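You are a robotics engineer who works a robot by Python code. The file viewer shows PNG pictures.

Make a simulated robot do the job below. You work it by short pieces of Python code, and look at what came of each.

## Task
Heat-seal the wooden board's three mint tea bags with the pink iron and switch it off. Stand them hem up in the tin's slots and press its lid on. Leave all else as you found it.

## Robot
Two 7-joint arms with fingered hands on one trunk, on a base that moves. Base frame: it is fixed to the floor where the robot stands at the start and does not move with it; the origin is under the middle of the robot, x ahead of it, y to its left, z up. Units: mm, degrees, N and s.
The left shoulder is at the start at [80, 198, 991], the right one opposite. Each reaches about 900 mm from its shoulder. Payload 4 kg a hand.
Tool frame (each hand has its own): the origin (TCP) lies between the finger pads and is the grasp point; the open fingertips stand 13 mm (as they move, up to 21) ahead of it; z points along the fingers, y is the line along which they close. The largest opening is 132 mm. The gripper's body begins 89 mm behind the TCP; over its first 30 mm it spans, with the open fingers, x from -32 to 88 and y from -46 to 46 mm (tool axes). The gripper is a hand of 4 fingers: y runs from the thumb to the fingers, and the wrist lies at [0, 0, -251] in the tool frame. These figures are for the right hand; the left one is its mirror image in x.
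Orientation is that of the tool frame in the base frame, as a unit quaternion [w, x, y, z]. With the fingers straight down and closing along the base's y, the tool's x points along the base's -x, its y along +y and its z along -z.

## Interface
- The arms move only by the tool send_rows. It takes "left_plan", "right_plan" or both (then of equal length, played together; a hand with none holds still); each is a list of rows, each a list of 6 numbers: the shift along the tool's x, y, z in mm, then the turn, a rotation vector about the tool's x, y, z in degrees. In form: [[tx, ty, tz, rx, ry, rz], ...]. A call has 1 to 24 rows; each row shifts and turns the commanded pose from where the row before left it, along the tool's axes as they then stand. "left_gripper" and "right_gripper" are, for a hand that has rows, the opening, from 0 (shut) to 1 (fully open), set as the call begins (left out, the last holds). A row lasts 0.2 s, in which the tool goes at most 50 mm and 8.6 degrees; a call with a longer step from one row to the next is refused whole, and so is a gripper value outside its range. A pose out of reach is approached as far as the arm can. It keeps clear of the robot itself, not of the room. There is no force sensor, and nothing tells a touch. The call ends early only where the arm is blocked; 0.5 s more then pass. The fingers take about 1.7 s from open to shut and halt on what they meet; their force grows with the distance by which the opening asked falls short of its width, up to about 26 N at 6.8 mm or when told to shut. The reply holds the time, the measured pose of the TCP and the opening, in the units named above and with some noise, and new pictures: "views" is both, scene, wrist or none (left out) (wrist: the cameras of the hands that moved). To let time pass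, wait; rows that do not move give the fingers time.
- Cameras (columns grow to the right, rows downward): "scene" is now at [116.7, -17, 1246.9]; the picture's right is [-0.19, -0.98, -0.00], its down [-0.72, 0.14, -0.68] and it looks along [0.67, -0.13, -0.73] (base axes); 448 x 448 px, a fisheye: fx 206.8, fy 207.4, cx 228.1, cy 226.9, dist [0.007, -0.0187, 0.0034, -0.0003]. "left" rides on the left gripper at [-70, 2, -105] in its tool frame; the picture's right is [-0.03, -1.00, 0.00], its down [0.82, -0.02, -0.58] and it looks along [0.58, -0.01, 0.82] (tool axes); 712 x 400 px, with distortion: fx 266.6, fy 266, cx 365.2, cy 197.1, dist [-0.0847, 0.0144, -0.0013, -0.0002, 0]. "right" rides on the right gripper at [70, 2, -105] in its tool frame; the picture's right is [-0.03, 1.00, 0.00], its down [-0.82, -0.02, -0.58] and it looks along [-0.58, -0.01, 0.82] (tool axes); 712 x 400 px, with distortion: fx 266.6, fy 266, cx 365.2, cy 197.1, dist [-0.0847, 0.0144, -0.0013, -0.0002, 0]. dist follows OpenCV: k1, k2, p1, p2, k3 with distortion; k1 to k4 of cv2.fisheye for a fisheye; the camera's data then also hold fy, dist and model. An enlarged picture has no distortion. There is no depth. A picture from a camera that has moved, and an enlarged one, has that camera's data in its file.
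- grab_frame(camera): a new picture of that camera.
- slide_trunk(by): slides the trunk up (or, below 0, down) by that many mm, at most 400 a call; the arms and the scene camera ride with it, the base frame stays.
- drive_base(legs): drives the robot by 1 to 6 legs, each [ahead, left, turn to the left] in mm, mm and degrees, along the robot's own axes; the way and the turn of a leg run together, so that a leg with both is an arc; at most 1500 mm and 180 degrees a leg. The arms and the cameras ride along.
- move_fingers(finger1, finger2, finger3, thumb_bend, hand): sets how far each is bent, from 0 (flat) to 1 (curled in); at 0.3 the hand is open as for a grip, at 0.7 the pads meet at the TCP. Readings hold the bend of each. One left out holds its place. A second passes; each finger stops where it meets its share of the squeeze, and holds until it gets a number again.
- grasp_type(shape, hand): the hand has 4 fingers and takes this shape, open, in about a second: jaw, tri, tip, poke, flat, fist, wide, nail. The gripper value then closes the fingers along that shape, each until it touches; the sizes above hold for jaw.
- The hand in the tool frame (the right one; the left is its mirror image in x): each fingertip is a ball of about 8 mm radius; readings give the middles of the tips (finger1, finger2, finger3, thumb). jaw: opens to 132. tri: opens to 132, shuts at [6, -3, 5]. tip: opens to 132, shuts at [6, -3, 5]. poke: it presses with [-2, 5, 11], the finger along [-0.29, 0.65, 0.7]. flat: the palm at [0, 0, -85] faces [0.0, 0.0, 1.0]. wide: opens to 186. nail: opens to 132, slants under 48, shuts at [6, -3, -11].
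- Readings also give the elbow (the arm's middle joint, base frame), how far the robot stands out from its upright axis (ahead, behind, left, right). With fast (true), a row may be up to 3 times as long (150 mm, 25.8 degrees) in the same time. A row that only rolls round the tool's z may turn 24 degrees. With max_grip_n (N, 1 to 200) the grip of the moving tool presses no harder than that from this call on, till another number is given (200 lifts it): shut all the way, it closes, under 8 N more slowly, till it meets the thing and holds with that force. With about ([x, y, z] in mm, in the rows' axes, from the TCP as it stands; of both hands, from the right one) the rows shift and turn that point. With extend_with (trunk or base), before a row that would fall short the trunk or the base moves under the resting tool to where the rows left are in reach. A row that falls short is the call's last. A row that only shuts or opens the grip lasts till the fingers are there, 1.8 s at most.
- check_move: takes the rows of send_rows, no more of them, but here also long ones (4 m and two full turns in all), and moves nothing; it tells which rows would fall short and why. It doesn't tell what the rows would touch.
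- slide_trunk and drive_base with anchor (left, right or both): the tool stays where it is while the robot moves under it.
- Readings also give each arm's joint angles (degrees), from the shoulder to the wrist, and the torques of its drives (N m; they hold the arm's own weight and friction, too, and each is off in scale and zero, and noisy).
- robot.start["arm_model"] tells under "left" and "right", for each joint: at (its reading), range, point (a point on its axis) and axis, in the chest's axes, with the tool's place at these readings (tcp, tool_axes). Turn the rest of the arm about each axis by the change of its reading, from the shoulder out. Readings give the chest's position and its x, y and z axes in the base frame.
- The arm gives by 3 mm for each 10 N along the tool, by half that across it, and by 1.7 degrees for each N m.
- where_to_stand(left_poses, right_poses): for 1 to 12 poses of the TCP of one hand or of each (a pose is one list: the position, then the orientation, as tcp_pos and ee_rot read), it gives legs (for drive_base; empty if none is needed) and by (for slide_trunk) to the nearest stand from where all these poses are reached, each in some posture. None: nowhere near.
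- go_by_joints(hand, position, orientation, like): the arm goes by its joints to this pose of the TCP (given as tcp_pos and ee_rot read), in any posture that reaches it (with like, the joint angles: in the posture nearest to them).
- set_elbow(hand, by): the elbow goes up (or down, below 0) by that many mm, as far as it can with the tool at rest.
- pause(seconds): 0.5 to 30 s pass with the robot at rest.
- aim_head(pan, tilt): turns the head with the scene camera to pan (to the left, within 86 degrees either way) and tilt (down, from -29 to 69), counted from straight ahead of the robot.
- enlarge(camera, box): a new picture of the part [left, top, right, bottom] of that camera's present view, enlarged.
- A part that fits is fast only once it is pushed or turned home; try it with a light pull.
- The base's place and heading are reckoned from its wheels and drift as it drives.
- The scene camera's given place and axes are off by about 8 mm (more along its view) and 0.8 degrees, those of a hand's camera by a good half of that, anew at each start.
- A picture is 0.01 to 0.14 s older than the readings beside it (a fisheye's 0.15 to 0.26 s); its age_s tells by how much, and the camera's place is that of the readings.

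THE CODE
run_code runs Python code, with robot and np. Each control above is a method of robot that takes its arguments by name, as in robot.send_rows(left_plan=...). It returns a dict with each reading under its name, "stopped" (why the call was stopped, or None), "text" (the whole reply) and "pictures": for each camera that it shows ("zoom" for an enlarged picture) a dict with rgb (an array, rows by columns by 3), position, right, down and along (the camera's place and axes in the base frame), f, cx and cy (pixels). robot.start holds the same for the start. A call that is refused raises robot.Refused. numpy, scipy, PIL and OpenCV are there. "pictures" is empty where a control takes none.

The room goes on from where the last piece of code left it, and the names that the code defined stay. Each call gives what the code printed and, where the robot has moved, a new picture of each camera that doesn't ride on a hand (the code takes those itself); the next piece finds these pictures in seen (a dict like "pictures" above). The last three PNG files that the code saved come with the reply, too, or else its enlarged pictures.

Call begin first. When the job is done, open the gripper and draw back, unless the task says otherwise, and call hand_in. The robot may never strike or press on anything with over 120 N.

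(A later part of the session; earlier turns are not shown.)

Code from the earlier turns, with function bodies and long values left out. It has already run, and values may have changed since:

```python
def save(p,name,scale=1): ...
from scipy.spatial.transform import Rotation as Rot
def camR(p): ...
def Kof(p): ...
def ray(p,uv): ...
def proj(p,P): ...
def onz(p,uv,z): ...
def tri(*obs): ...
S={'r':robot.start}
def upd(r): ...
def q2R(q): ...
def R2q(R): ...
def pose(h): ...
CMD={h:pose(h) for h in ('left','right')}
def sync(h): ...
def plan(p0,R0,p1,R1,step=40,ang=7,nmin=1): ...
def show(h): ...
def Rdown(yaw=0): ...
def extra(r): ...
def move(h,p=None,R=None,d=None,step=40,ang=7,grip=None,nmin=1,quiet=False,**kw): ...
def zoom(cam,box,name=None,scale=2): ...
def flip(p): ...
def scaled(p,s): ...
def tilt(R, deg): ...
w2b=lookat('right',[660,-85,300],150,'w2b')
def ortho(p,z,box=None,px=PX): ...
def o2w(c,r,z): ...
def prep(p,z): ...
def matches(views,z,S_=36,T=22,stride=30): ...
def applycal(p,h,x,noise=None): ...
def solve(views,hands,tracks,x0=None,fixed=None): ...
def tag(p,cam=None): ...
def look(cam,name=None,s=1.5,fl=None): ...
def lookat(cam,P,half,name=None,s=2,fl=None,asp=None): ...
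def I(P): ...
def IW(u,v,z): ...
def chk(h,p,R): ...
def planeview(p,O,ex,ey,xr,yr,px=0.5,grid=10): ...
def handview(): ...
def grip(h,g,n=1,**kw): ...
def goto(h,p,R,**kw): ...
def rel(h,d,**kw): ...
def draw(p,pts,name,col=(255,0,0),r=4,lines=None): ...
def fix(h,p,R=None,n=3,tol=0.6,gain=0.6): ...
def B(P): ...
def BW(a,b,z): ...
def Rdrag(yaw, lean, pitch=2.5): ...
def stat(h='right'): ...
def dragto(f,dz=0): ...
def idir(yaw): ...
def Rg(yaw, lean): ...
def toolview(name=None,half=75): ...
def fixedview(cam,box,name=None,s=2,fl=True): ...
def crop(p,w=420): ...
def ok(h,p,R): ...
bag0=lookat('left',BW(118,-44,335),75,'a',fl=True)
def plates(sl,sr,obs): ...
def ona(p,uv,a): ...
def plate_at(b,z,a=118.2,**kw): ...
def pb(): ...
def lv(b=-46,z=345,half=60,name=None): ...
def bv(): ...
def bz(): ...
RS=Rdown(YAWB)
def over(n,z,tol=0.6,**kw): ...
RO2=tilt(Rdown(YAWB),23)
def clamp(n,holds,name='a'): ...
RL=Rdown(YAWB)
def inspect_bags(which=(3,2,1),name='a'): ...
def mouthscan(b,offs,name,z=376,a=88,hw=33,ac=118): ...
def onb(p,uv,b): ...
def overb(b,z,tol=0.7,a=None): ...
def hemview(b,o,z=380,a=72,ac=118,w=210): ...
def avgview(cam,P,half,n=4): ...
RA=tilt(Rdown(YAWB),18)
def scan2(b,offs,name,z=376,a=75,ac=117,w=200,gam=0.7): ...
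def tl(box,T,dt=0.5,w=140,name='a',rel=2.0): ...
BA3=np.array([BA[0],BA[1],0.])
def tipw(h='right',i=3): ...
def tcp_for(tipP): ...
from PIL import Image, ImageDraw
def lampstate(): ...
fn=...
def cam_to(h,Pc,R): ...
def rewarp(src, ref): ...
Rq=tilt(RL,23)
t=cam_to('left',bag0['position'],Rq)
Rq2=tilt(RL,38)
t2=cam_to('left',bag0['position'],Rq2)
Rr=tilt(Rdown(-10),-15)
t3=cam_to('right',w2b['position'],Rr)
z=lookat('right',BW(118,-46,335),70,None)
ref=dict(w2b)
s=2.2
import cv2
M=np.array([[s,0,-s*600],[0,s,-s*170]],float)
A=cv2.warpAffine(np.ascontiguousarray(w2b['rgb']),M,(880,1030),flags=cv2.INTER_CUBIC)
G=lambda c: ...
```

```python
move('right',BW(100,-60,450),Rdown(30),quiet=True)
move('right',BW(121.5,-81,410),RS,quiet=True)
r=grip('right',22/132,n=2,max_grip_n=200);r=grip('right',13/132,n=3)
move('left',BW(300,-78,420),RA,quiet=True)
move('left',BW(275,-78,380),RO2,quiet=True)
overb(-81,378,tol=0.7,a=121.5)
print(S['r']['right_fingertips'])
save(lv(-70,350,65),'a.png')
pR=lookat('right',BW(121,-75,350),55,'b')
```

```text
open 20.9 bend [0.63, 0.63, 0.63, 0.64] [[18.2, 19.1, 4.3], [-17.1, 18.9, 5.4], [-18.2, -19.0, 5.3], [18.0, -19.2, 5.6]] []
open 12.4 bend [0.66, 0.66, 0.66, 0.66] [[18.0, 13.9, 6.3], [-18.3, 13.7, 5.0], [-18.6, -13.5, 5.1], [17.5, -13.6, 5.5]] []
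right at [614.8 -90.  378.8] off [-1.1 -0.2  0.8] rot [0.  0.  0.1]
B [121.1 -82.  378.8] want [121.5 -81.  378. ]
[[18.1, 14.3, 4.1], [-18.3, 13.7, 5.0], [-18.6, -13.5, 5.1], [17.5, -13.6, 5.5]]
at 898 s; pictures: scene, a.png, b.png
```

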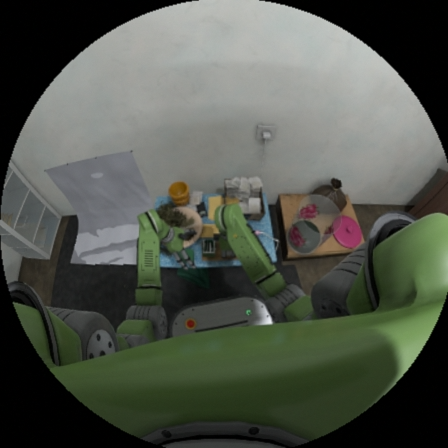

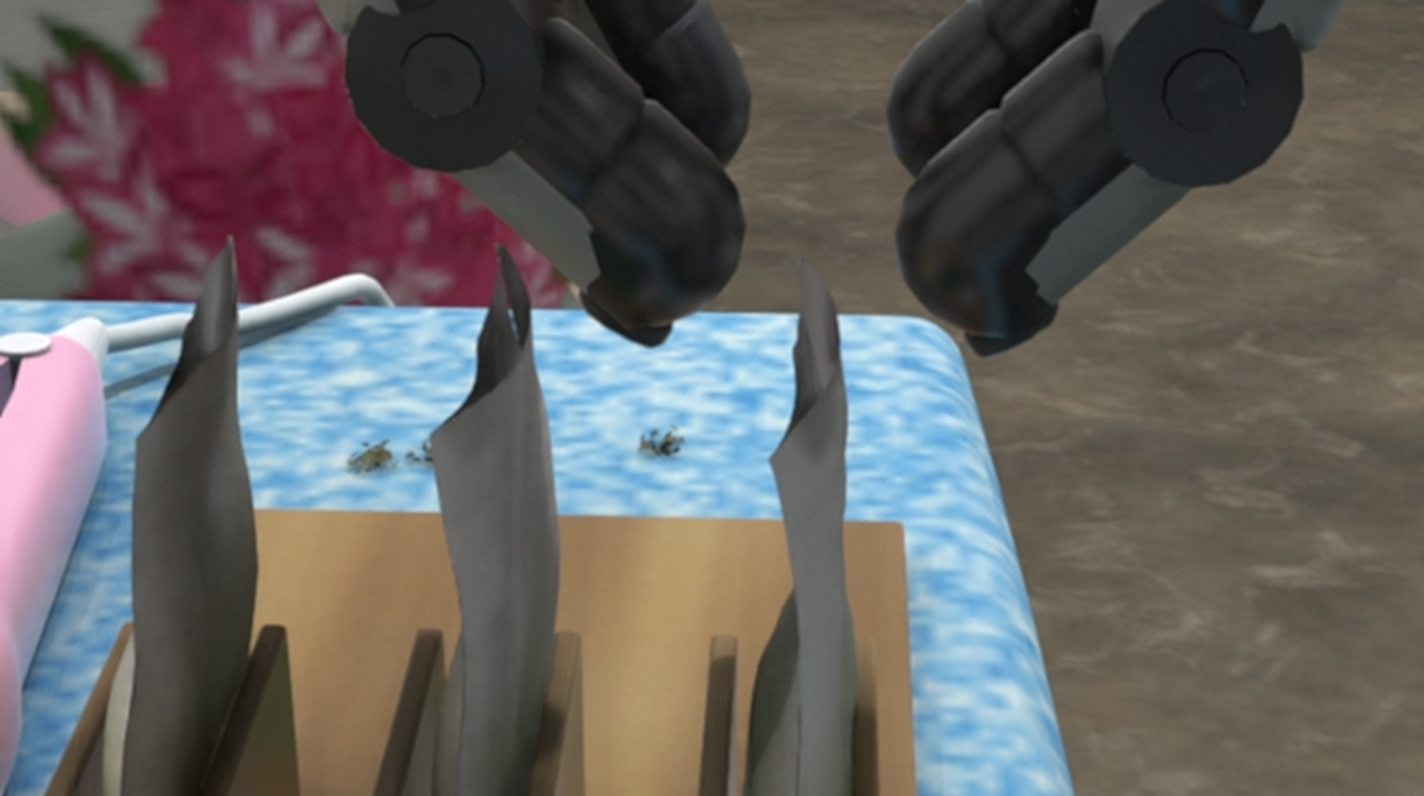

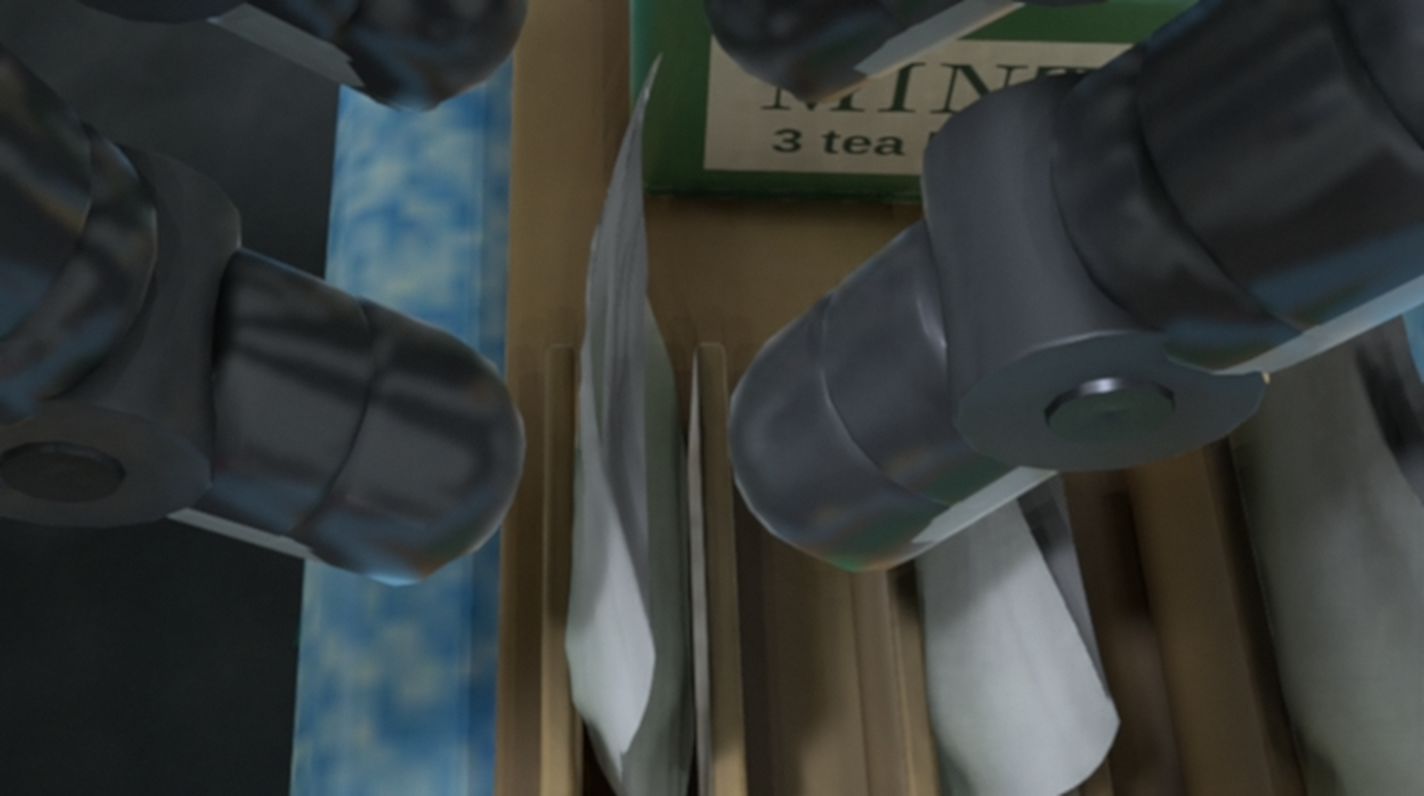

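```python
def RB(deg): return Rot.from_rotvec(np.radians(-deg)*BA3)*RS
def pinch_to(a,b,z,R,tol=0.7,n=3,step=12):
    t=BW(a,b,z)-R.apply([0,0,5])
    p,Rm=pose('right');e=CMD['right'][0]-p
    move('right',t+e,R,quiet=True,step=step);fix('right',t,R,n=n,tol=tol,gain=0.5)
    p,Rm=pose('right');print('pinch point',B(p+Rm.apply([0,0,5])))
R8=RB(8)
pinch_to(121.5,-83.5,368,R8)
i0=lv(-70,350,55)
pinch_to(121.5,-83,356,R8,tol=1.0)
i1=lv(-70,350,55)
Image.fromarray(np.vstack([i0['rgb'][:600],i1['rgb'][:600]]).astype(np.uint8)).save('a.png')
pR=lookat('right',BW(121,-75,350),55,'b')
```

```text
right at [613.3 -89.4 372.6] off [ 0.6 -0.2 -0.4] rot [0.5 0.4 0.1]
pinch point [121.5 -82.9 367.6]
right at [614.1 -88.5 361.1] off [0.9 0.8 0.1] rot [-0.1  0.1  0. ]
pinch point [122.4 -82.3 356.1]
at 902 s; pictures: scene, a.png, b.png
```

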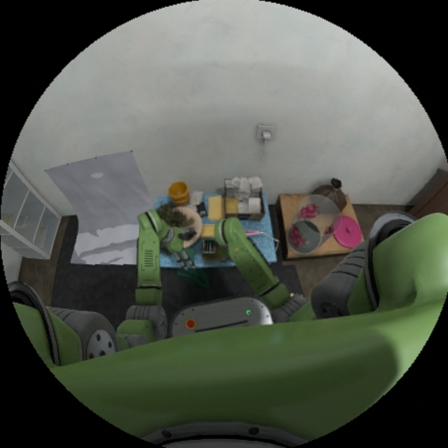

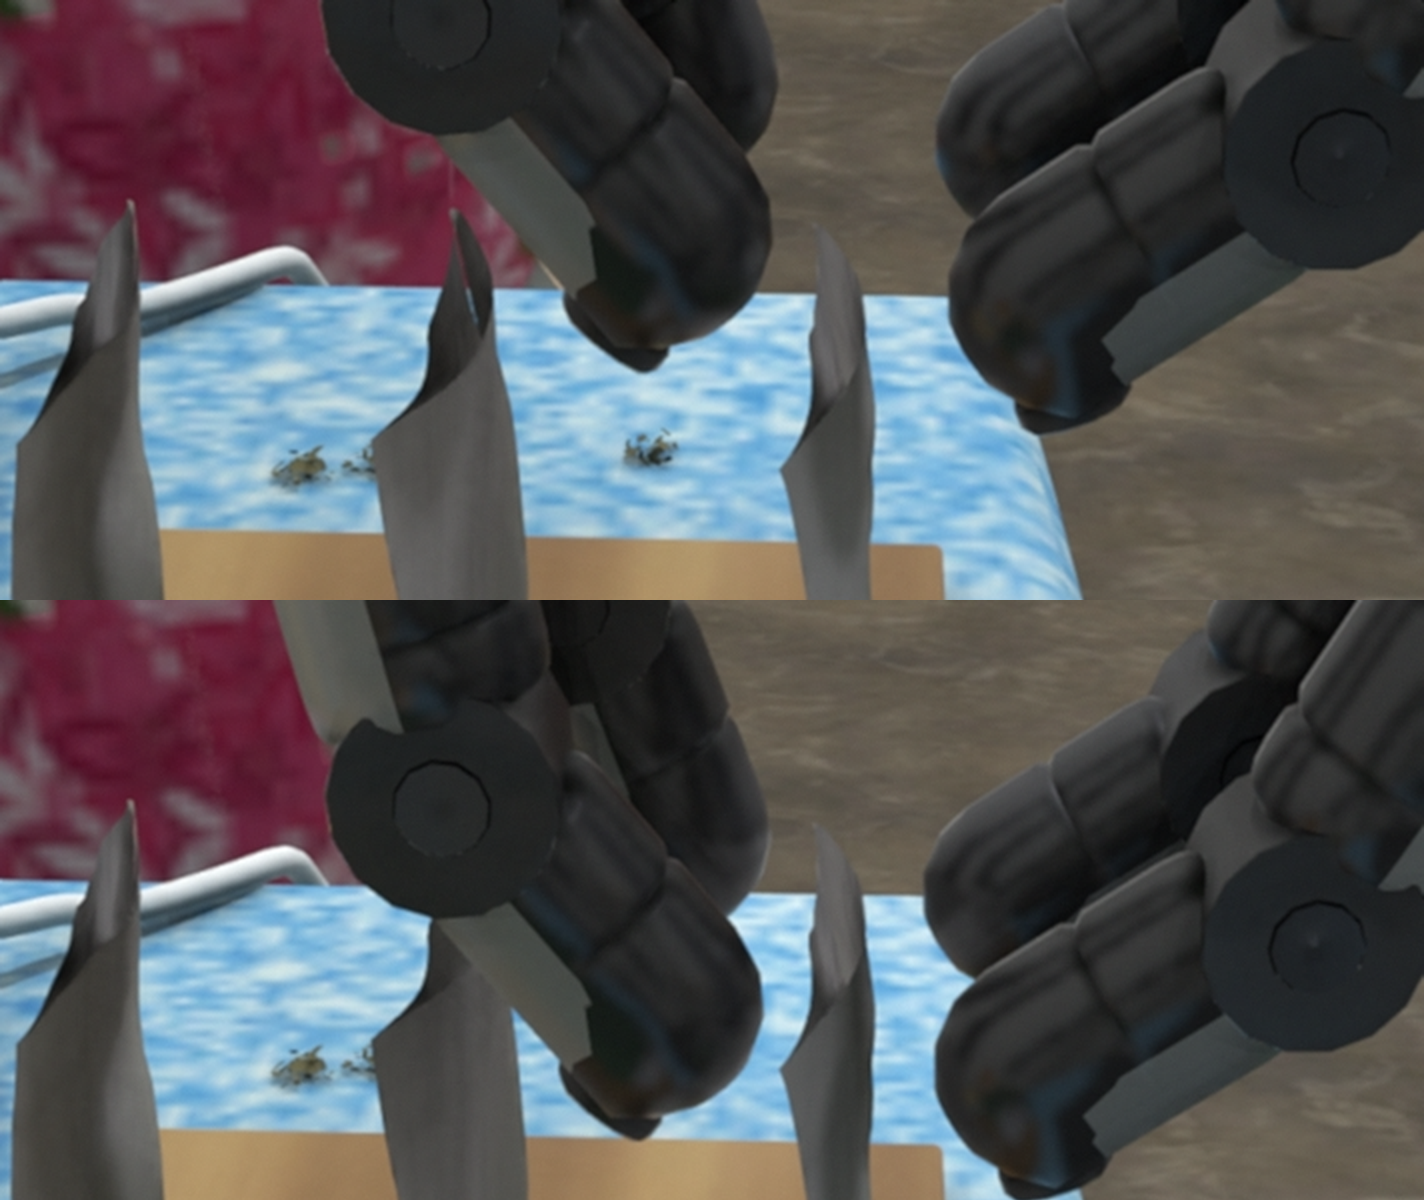

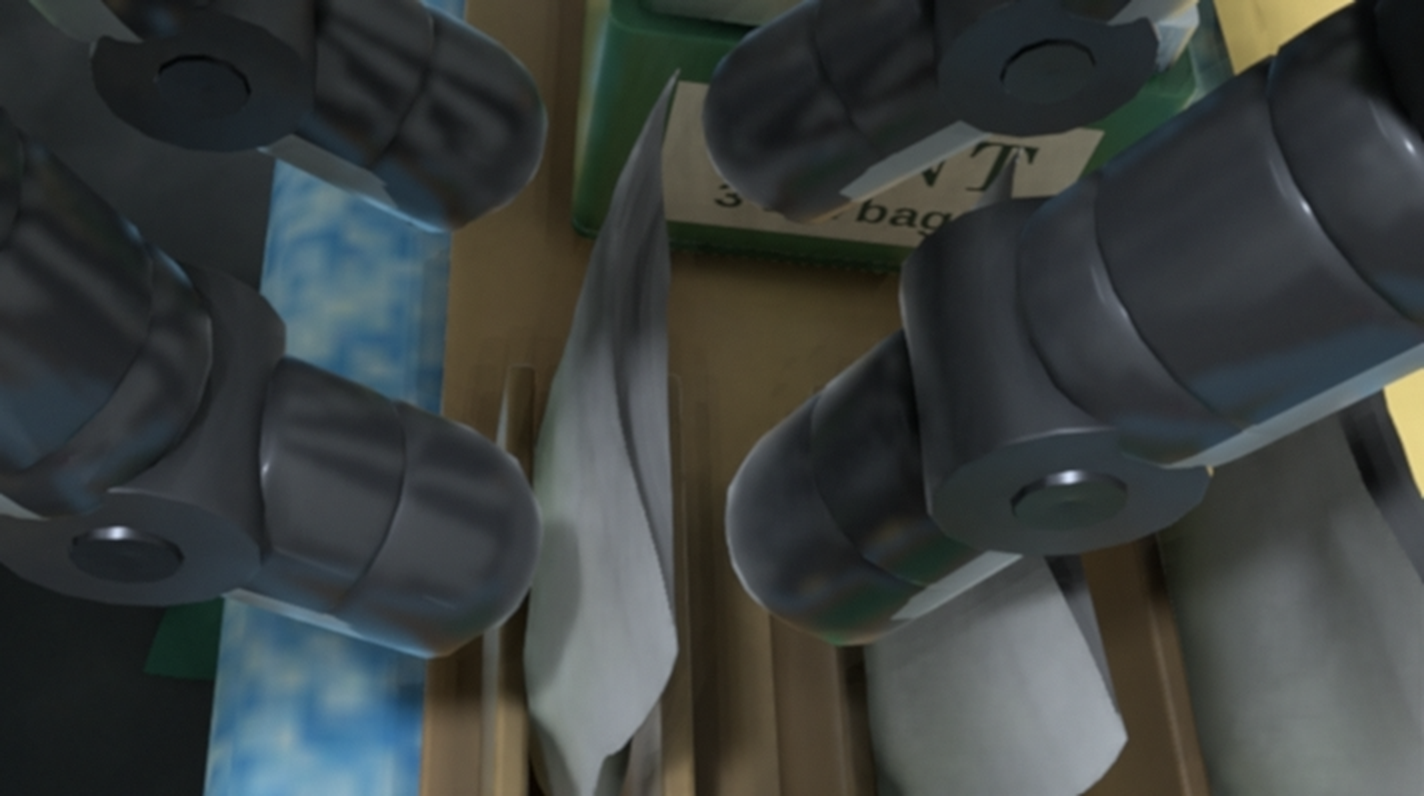

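```python
pinch_to(121.7,-82.3,345.5,R8,tol=1.0)
i0=lv(-70,340,55)
r=grip('right',0.0,n=2,max_grip_n=8);upd(robot.pause(seconds=0.6));stat()
i1=lv(-70,340,55)
Image.fromarray(np.vstack([i0['rgb'][:600],i1['rgb'][:600]]).astype(np.uint8)).save('a.png')
pR=lookat('right',BW(121,-78,340),55,'b')
```

```text
right at [613.5 -89.6 350.8] off [-0.4 -0.4  0.3] rot [-0.1  0.1  0. ]
pinch point [121.3 -82.7 345.8]
open 0.2 bend [0.7, 0.7, 0.68, 0.7] [[18.0, 7.5, 7.8], [-17.6, 6.6, 6.0], [-17.9, -9.8, 6.5], [17.9, -7.9, 7.1]] []
pos [613.4 -89.5 351.1] err [-0.1  3.1 -2.3] tips [[18.0, 8.5, 6.7], [-17.6, 6.6, 6.0], [-17.9, -9.8, 6.5], [17.9, -7.9, 7.1]] tq [0.06, 5.56, 8.82, 6.57, -0.09, -0.11, 0.01] open 0.2
at 905 s; pictures: scene, a.png, b.png
```

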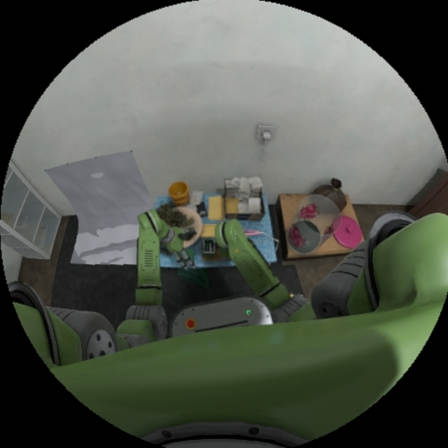

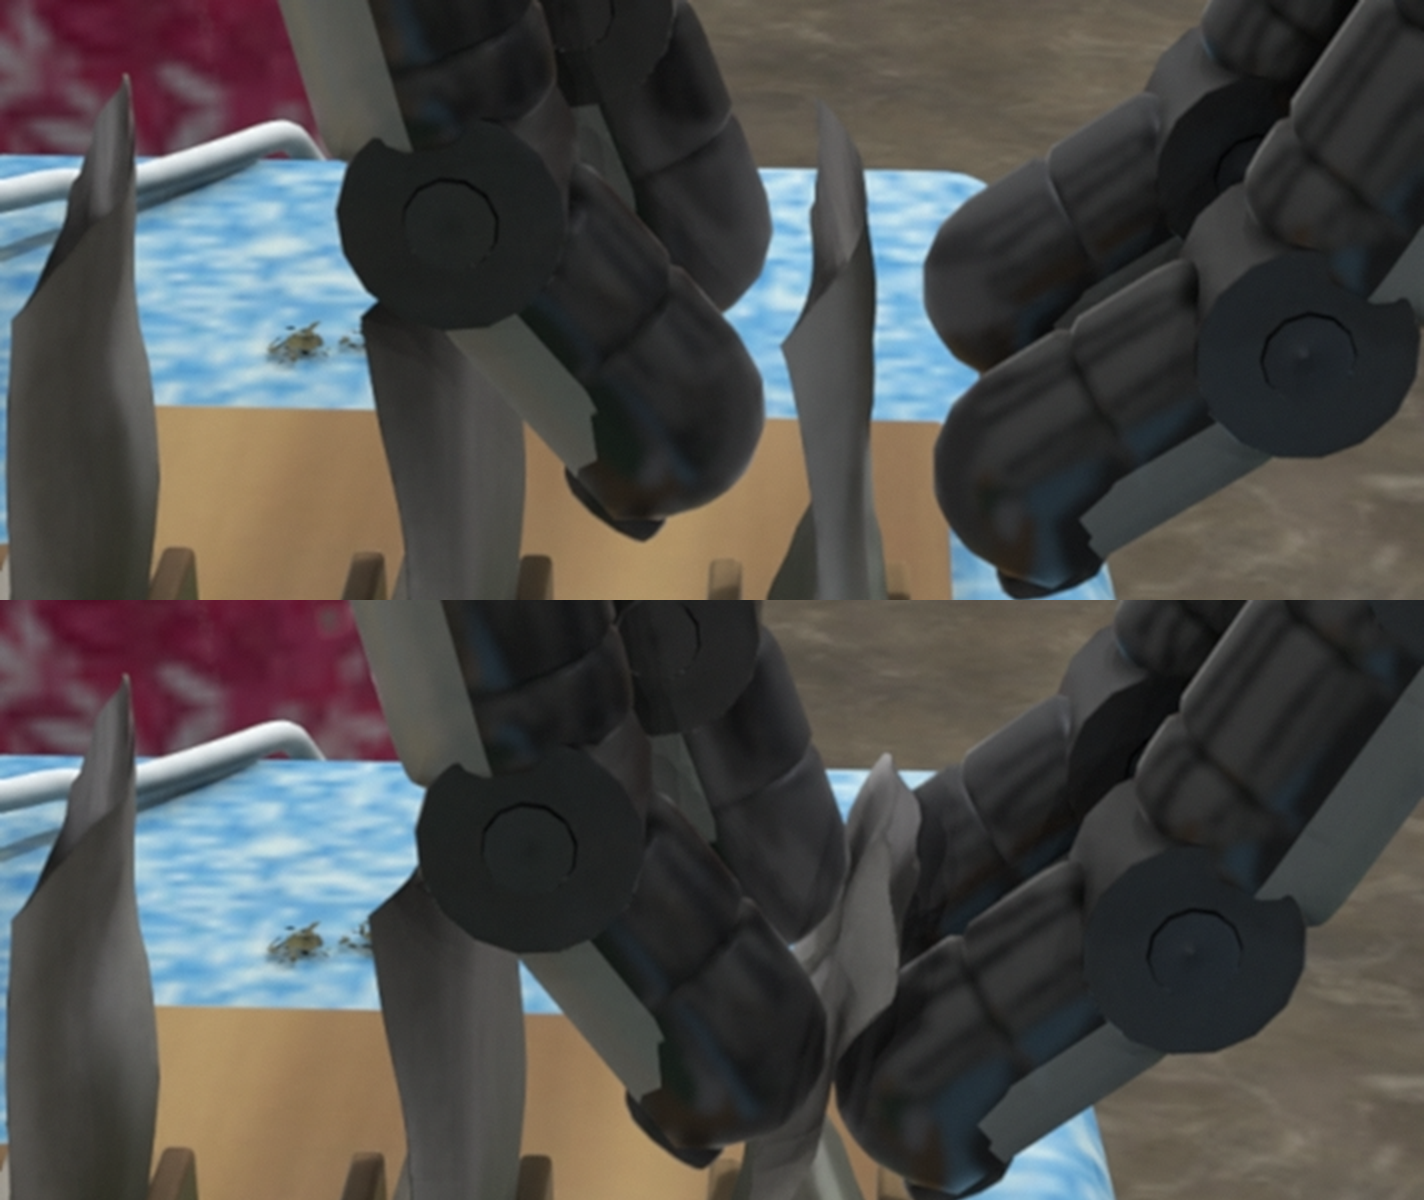

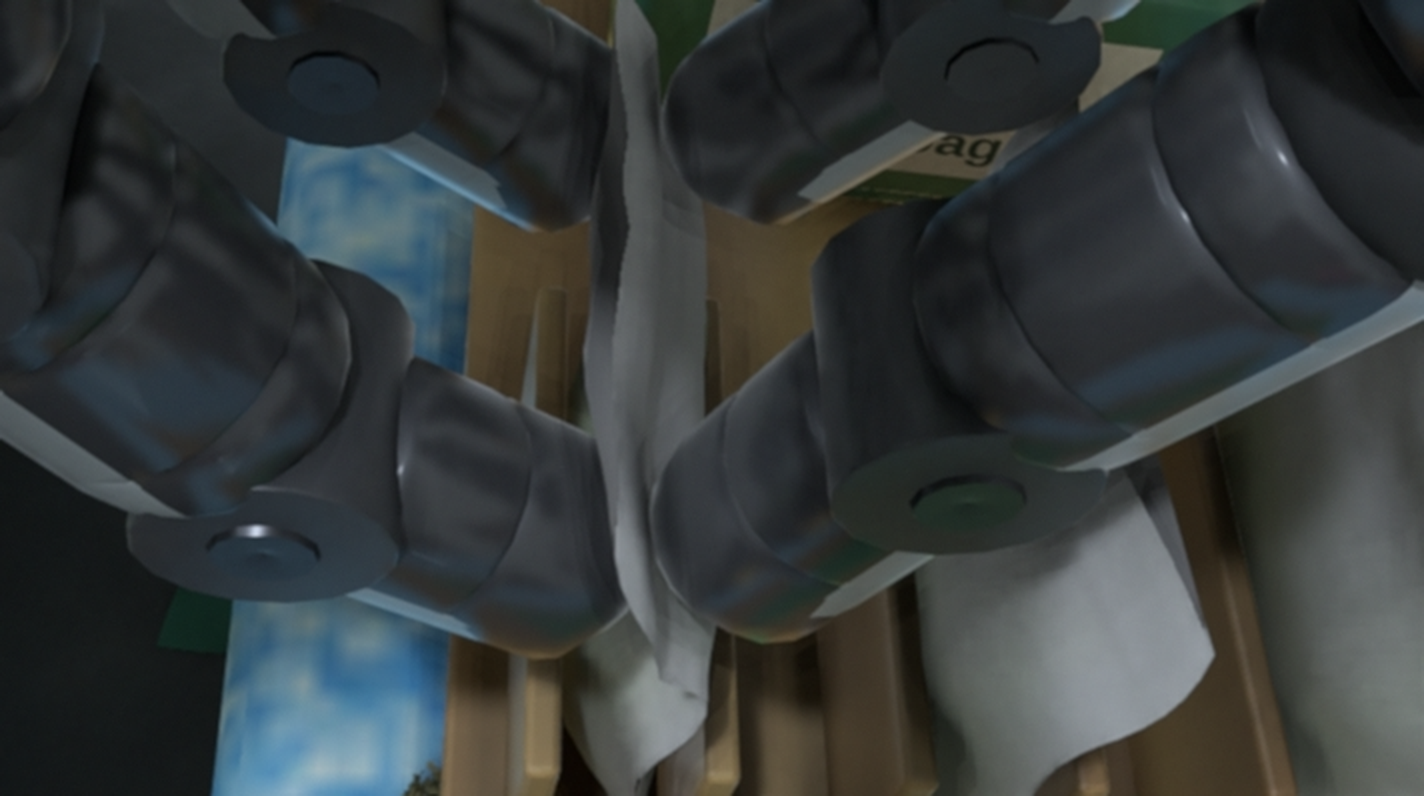

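```python
move('right',d=[0,0,15],quiet=True,step=5)
i0=lv(-70,345,65)
move('right',d=[0,0,25],quiet=True,step=8)
i1=lv(-70,355,65)
Image.fromarray(np.vstack([i0['rgb'],i1['rgb']]).astype(np.uint8)).save('a.png')
stat()
```

```text
pos [613.  -90.8 390.4] err [-0.5  1.8 -3. ] tips [[17.6, 9.2, 7.8], [-18.1, 8.7, 8.9], [-18.1, -8.8, 6.1], [17.3, -7.2, 5.5]] tq [0.29, 5.69, 9.4, 6.31, -0.17, -0.05, -0.08] open 0.2
at 907 s; pictures: scene, a.png
```

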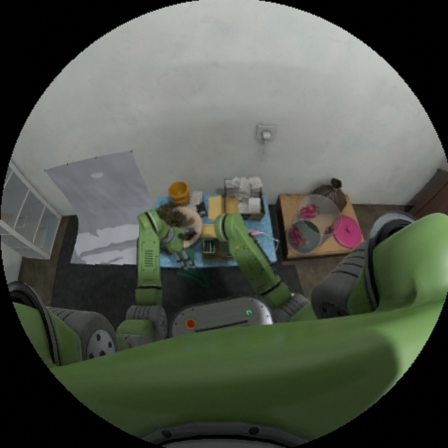

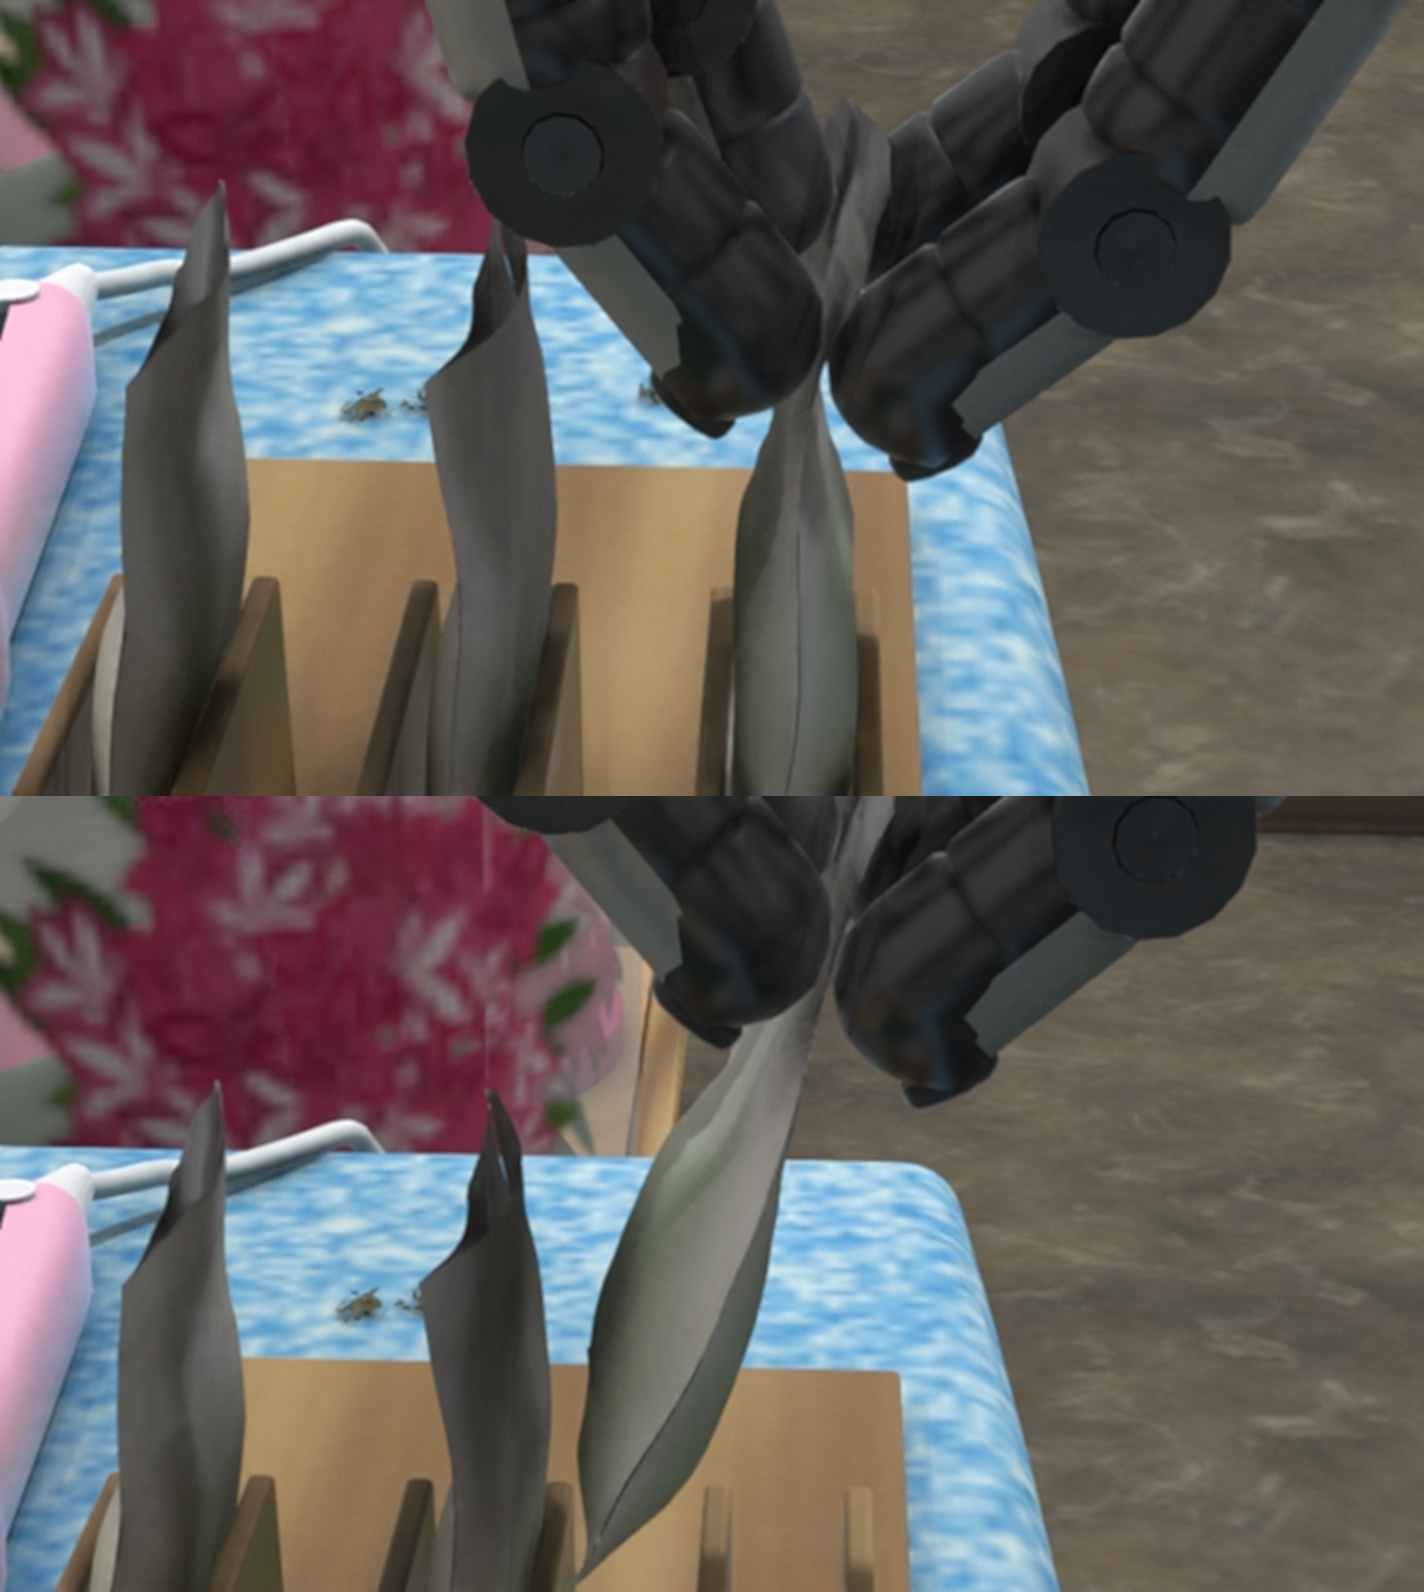

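```python
move('right',BW(121.5,-83,435),RS,quiet=True,step=12,ang=3)
move('left',BW(290,-80,420),RO2,quiet=True)
upd(robot.pause(seconds=0.5))
p=lookat('left',BW(121,-80,400),75,'a',fl=True)
pR=lookat('right',BW(121,-80,400),55,'b')
stat()
```

```text
pos [613.  -88.6 430.7] err [-0.9  0.8 -4.3] tips [[18.2, 10.2, 8.7], [-18.1, 8.7, 8.9], [-18.1, -8.8, 6.1], [19.3, -5.0, 5.6]] tq [0.05, 6.89, 10.09, 6.17, -0.01, -0.01, 0.01] open 0.2
at 910 s; pictures: scene, a.png, b.png
```

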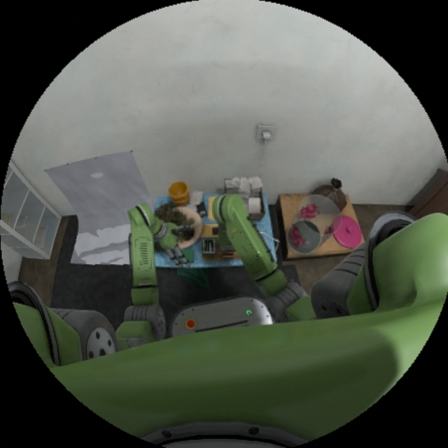

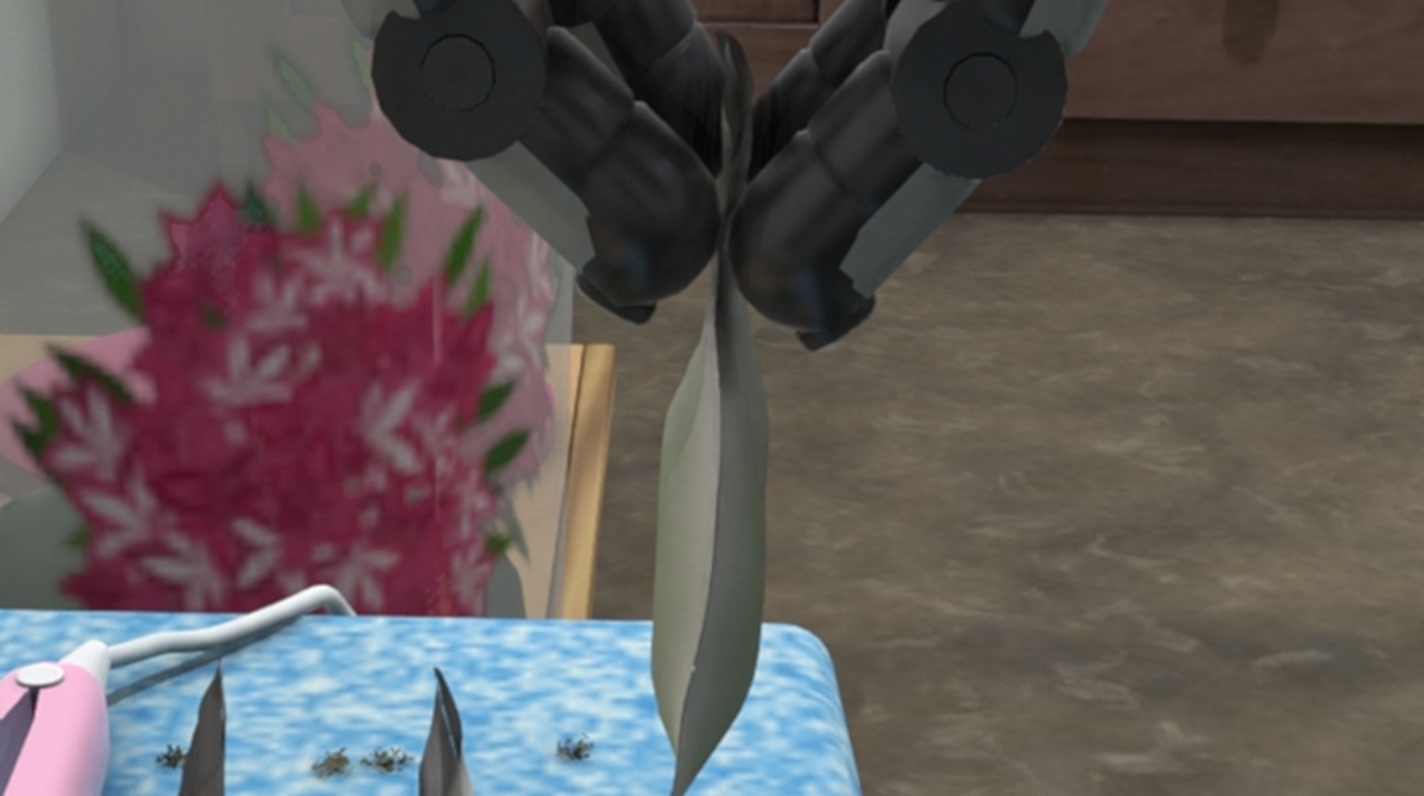

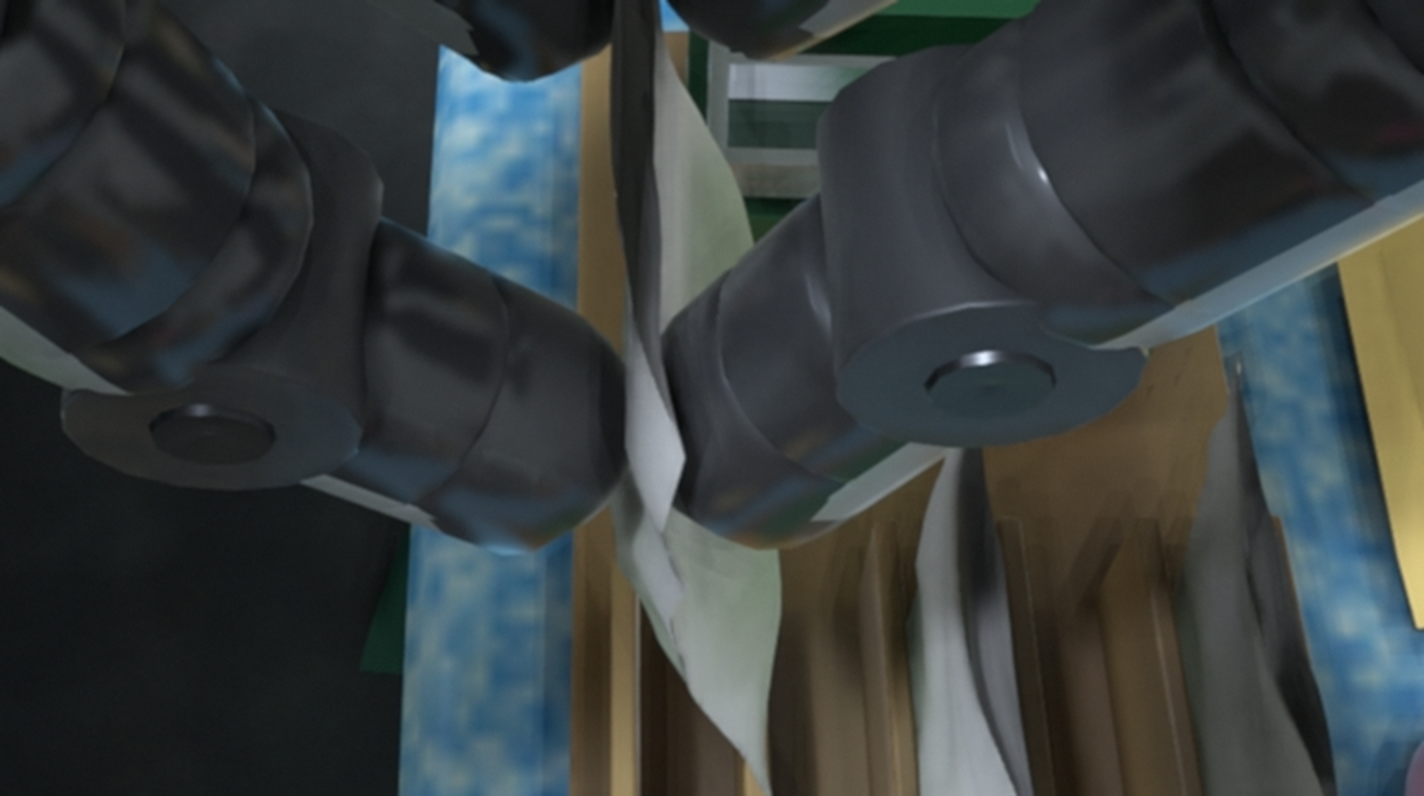

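```python
RTIN=Rdown(-11.7)
TINC=np.array([666.4,-15.8,333.3]);print(B(TINC))
move('left',BW(320,-50,420),RO2,quiet=True)
move('right',BW(130,-50,435),RTIN,quiet=True,step=12,ang=6)
upd(robot.pause(seconds=0.5))
p=lookat('left',BW(130,-50,400),60,'a',fl=True)
pL=lookat('left',TINC,55,'b',fl=True)
pR=lookat('right',BW(170,-45,360),90,'c')
stat()
```

```text
[202.9 -43.5 333.3]
pos [648.1 -85.  432.8] err [ 0.3  1.6 -2.2] tips [[17.2, 7.4, 8.6], [-18.1, 8.7, 8.9], [-17.6, -7.1, 6.3], [18.9, -6.8, 7.2]] tq [0.23, 8.78, 10.02, 6.01, 0.01, 0.06, -0.02] open 0.2
at 918 s; pictures: scene, a.png, b.png, c.png
```

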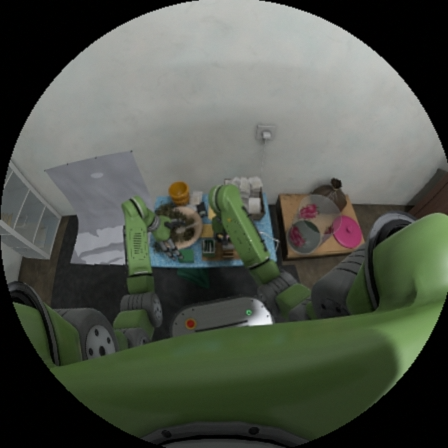

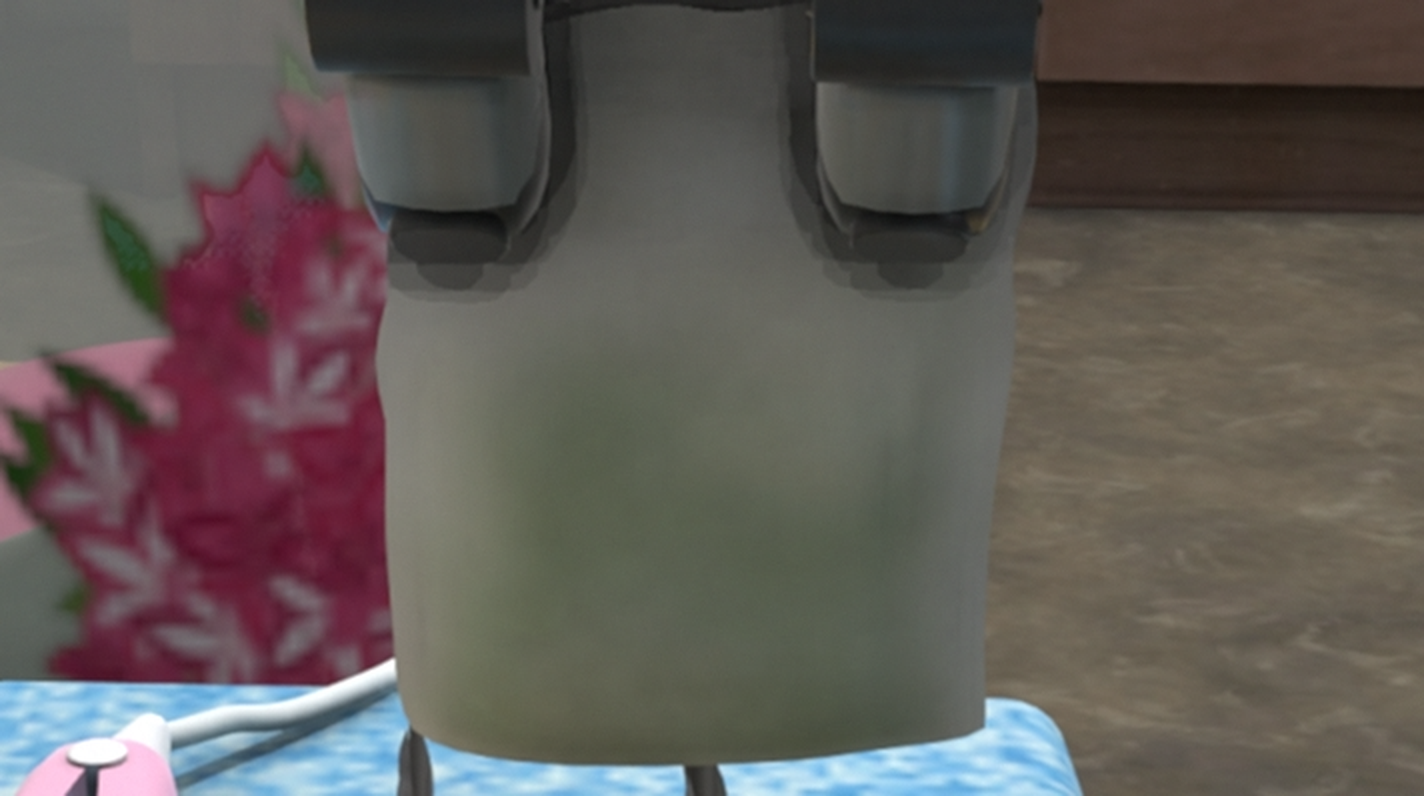

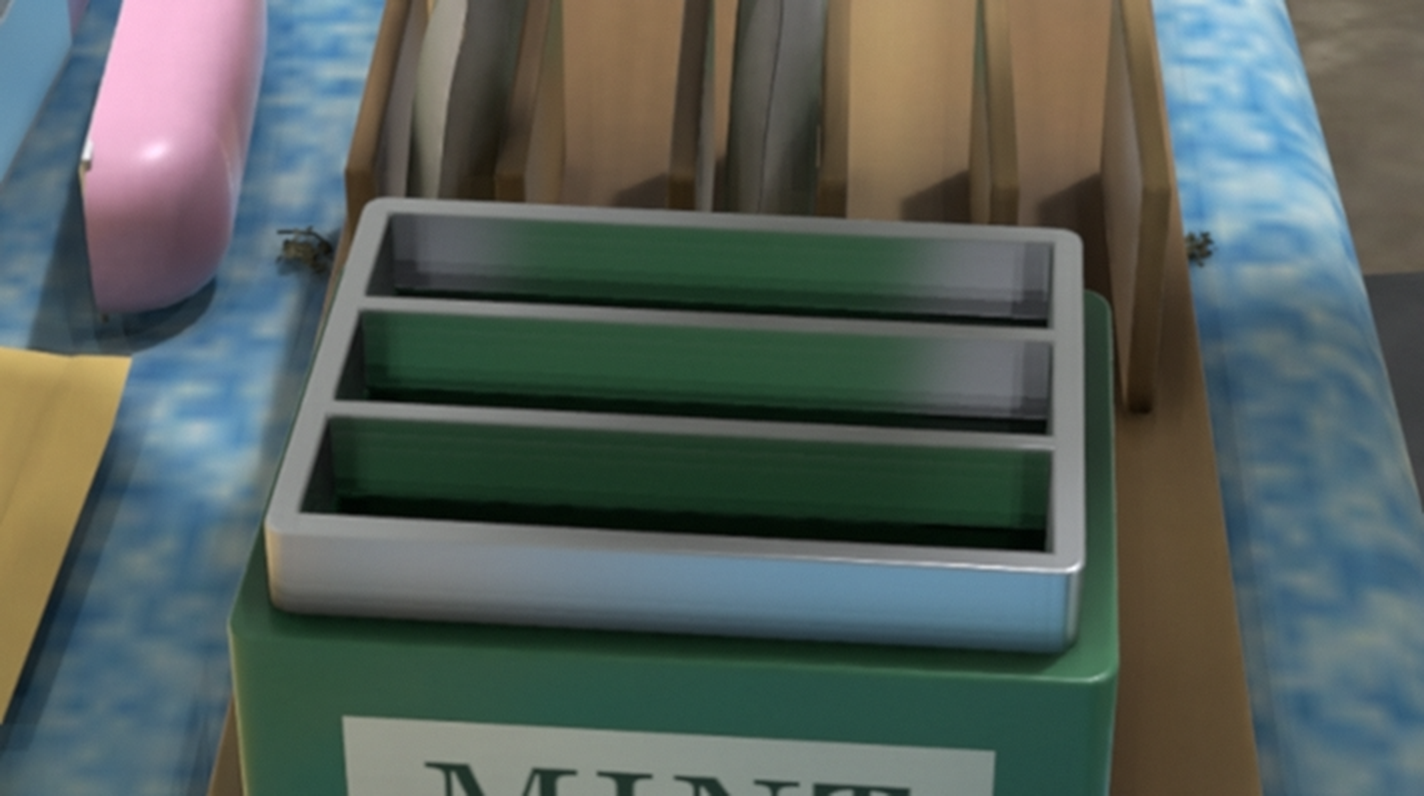

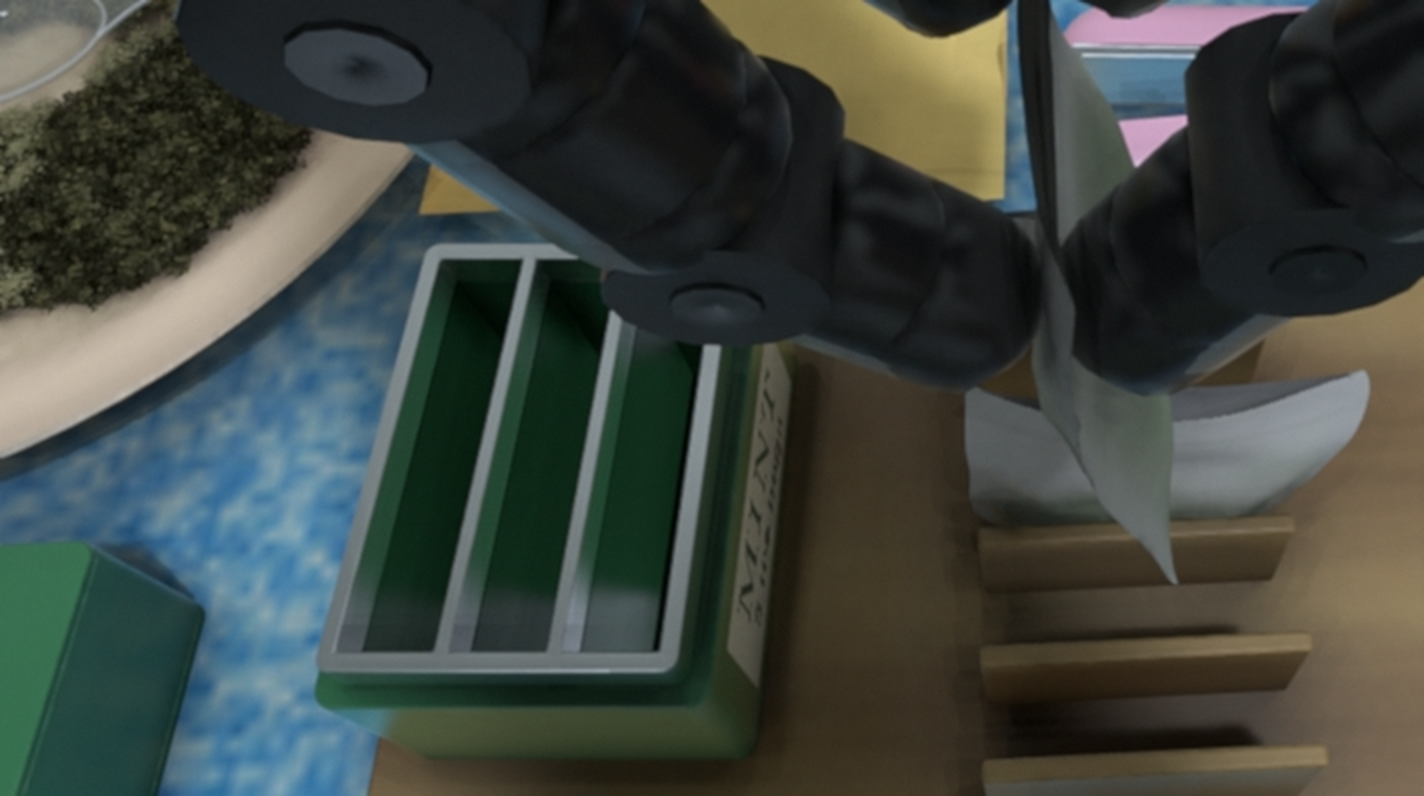

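```python
T={}
for k,(u,v) in {'s3 nl':((333,651),(1052,552)),'s3 nr':((437,651),(1052,449)),'s3 fl':((440,260),(300,513)),'s3 fr':((522,260),(328,416)),'s2 nl':((450,651),(1052,435)),'s2 nr':((549,651),(1052,340)),'s2 fl':((536,260),(335,400)),'s1 nl':((563,651),(1052,326)),'s1 nr':((659,651),(1052,243))}.items():
    P,e=tri((pR,u),(pL,v));T[k]=P;print(k,P,B(P),e)
P,e=tri((pR,(1174,583)),(p,(985,727)));pt,Rt=pose('right')
print('bag near bottom',B(P),e,'tool',Rt.inv().apply(P-pt))
for uv in ((410,722),(378,350),(700,765),(1037,120)):
    Q=ona(p,uv,B(P)[0] if uv[1]>600 else 130);print(uv,B(Q),'tool',Rt.inv().apply(Q-pt))
print('fingers',[Rt.inv().apply(ona(p,uv,131+14)-pt) for uv in ((447,255),(910,258))])
print('shoulder',B(onb(pL,(1100,680),-75.5)), B(ona(pL,(1062,651),227)),B(ona(pL,(1062,572),227)))
d=T['s3 fl']-T['s3 nl'];print('yaw',np.degrees(np.arctan2(d[1],d[0])),np.linalg.norm(d))
d=T['s3 nl']-T['s1 nr'];print('yaw',np.degrees(np.arctan2(d[1],d[0]))-90,np.linalg.norm(d))
```

```text
s3 nl [641.6   9.8 332.9] [224.  -72.2 332.9] [0.7 0.7]
s3 nr [638.8  -3.3 332.6] [210.6 -72.9 332.6] [0.7 0.7]
s3 fl [697.   -3.  332.5] [220.6 -15.5 332.5] [0.3 0.3]
s3 fr [694.3 -15.2 332.5] [208.1 -16.1 332.5] [0.3 0.3]
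s2 nl [638.4  -5.  332.7] [208.9 -72.9 332.7] [0.7 0.7]
s2 nr [635.6 -17.6 332.8] [196.  -73.6 332.8] [0.6 0.6]
s2 fl [693.7 -17.3 332.6] [206.  -16.3 332.6] [0.3 0.3]
s1 nl [635.2 -19.4 332.9] [194.1 -73.7 332.9] [0.6 0.6]
s1 nr [632.5 -31.6 333. ] [181.6 -74.4 333. ] [0.6 0.6]
bag near bottom [117.2 -78.1 365.3] [1. 1.] tool [ 27.5 -15.   67.6]
(410, 722) [ 101.8 -583.4  364.4] tool [532.1 -46.9  69.5]
(378, 350) [ 104.5 -570.9  403.2] tool [519.7 -43.9  30.6]
(700, 765) [  75.  -578.9  360.6] tool [526.7 -73.5  73.3]
(1037, 120) [  50.9 -561.8  423.1] tool [508.9 -97.3  10.9]
fingers [array([503.6, -48.1,  18.4]), array([496.3, -83.9,  18. ])]
shoulder [239.5 -75.5 333.5] [  72.3 -467.1  325.7] [  72.7 -467.1  333.3]
yaw -13.019355717512513 56.771859525612015
yaw -12.516458968701215 42.37462683230013
at 918 s; pictures: none, as the robot has not moved
```

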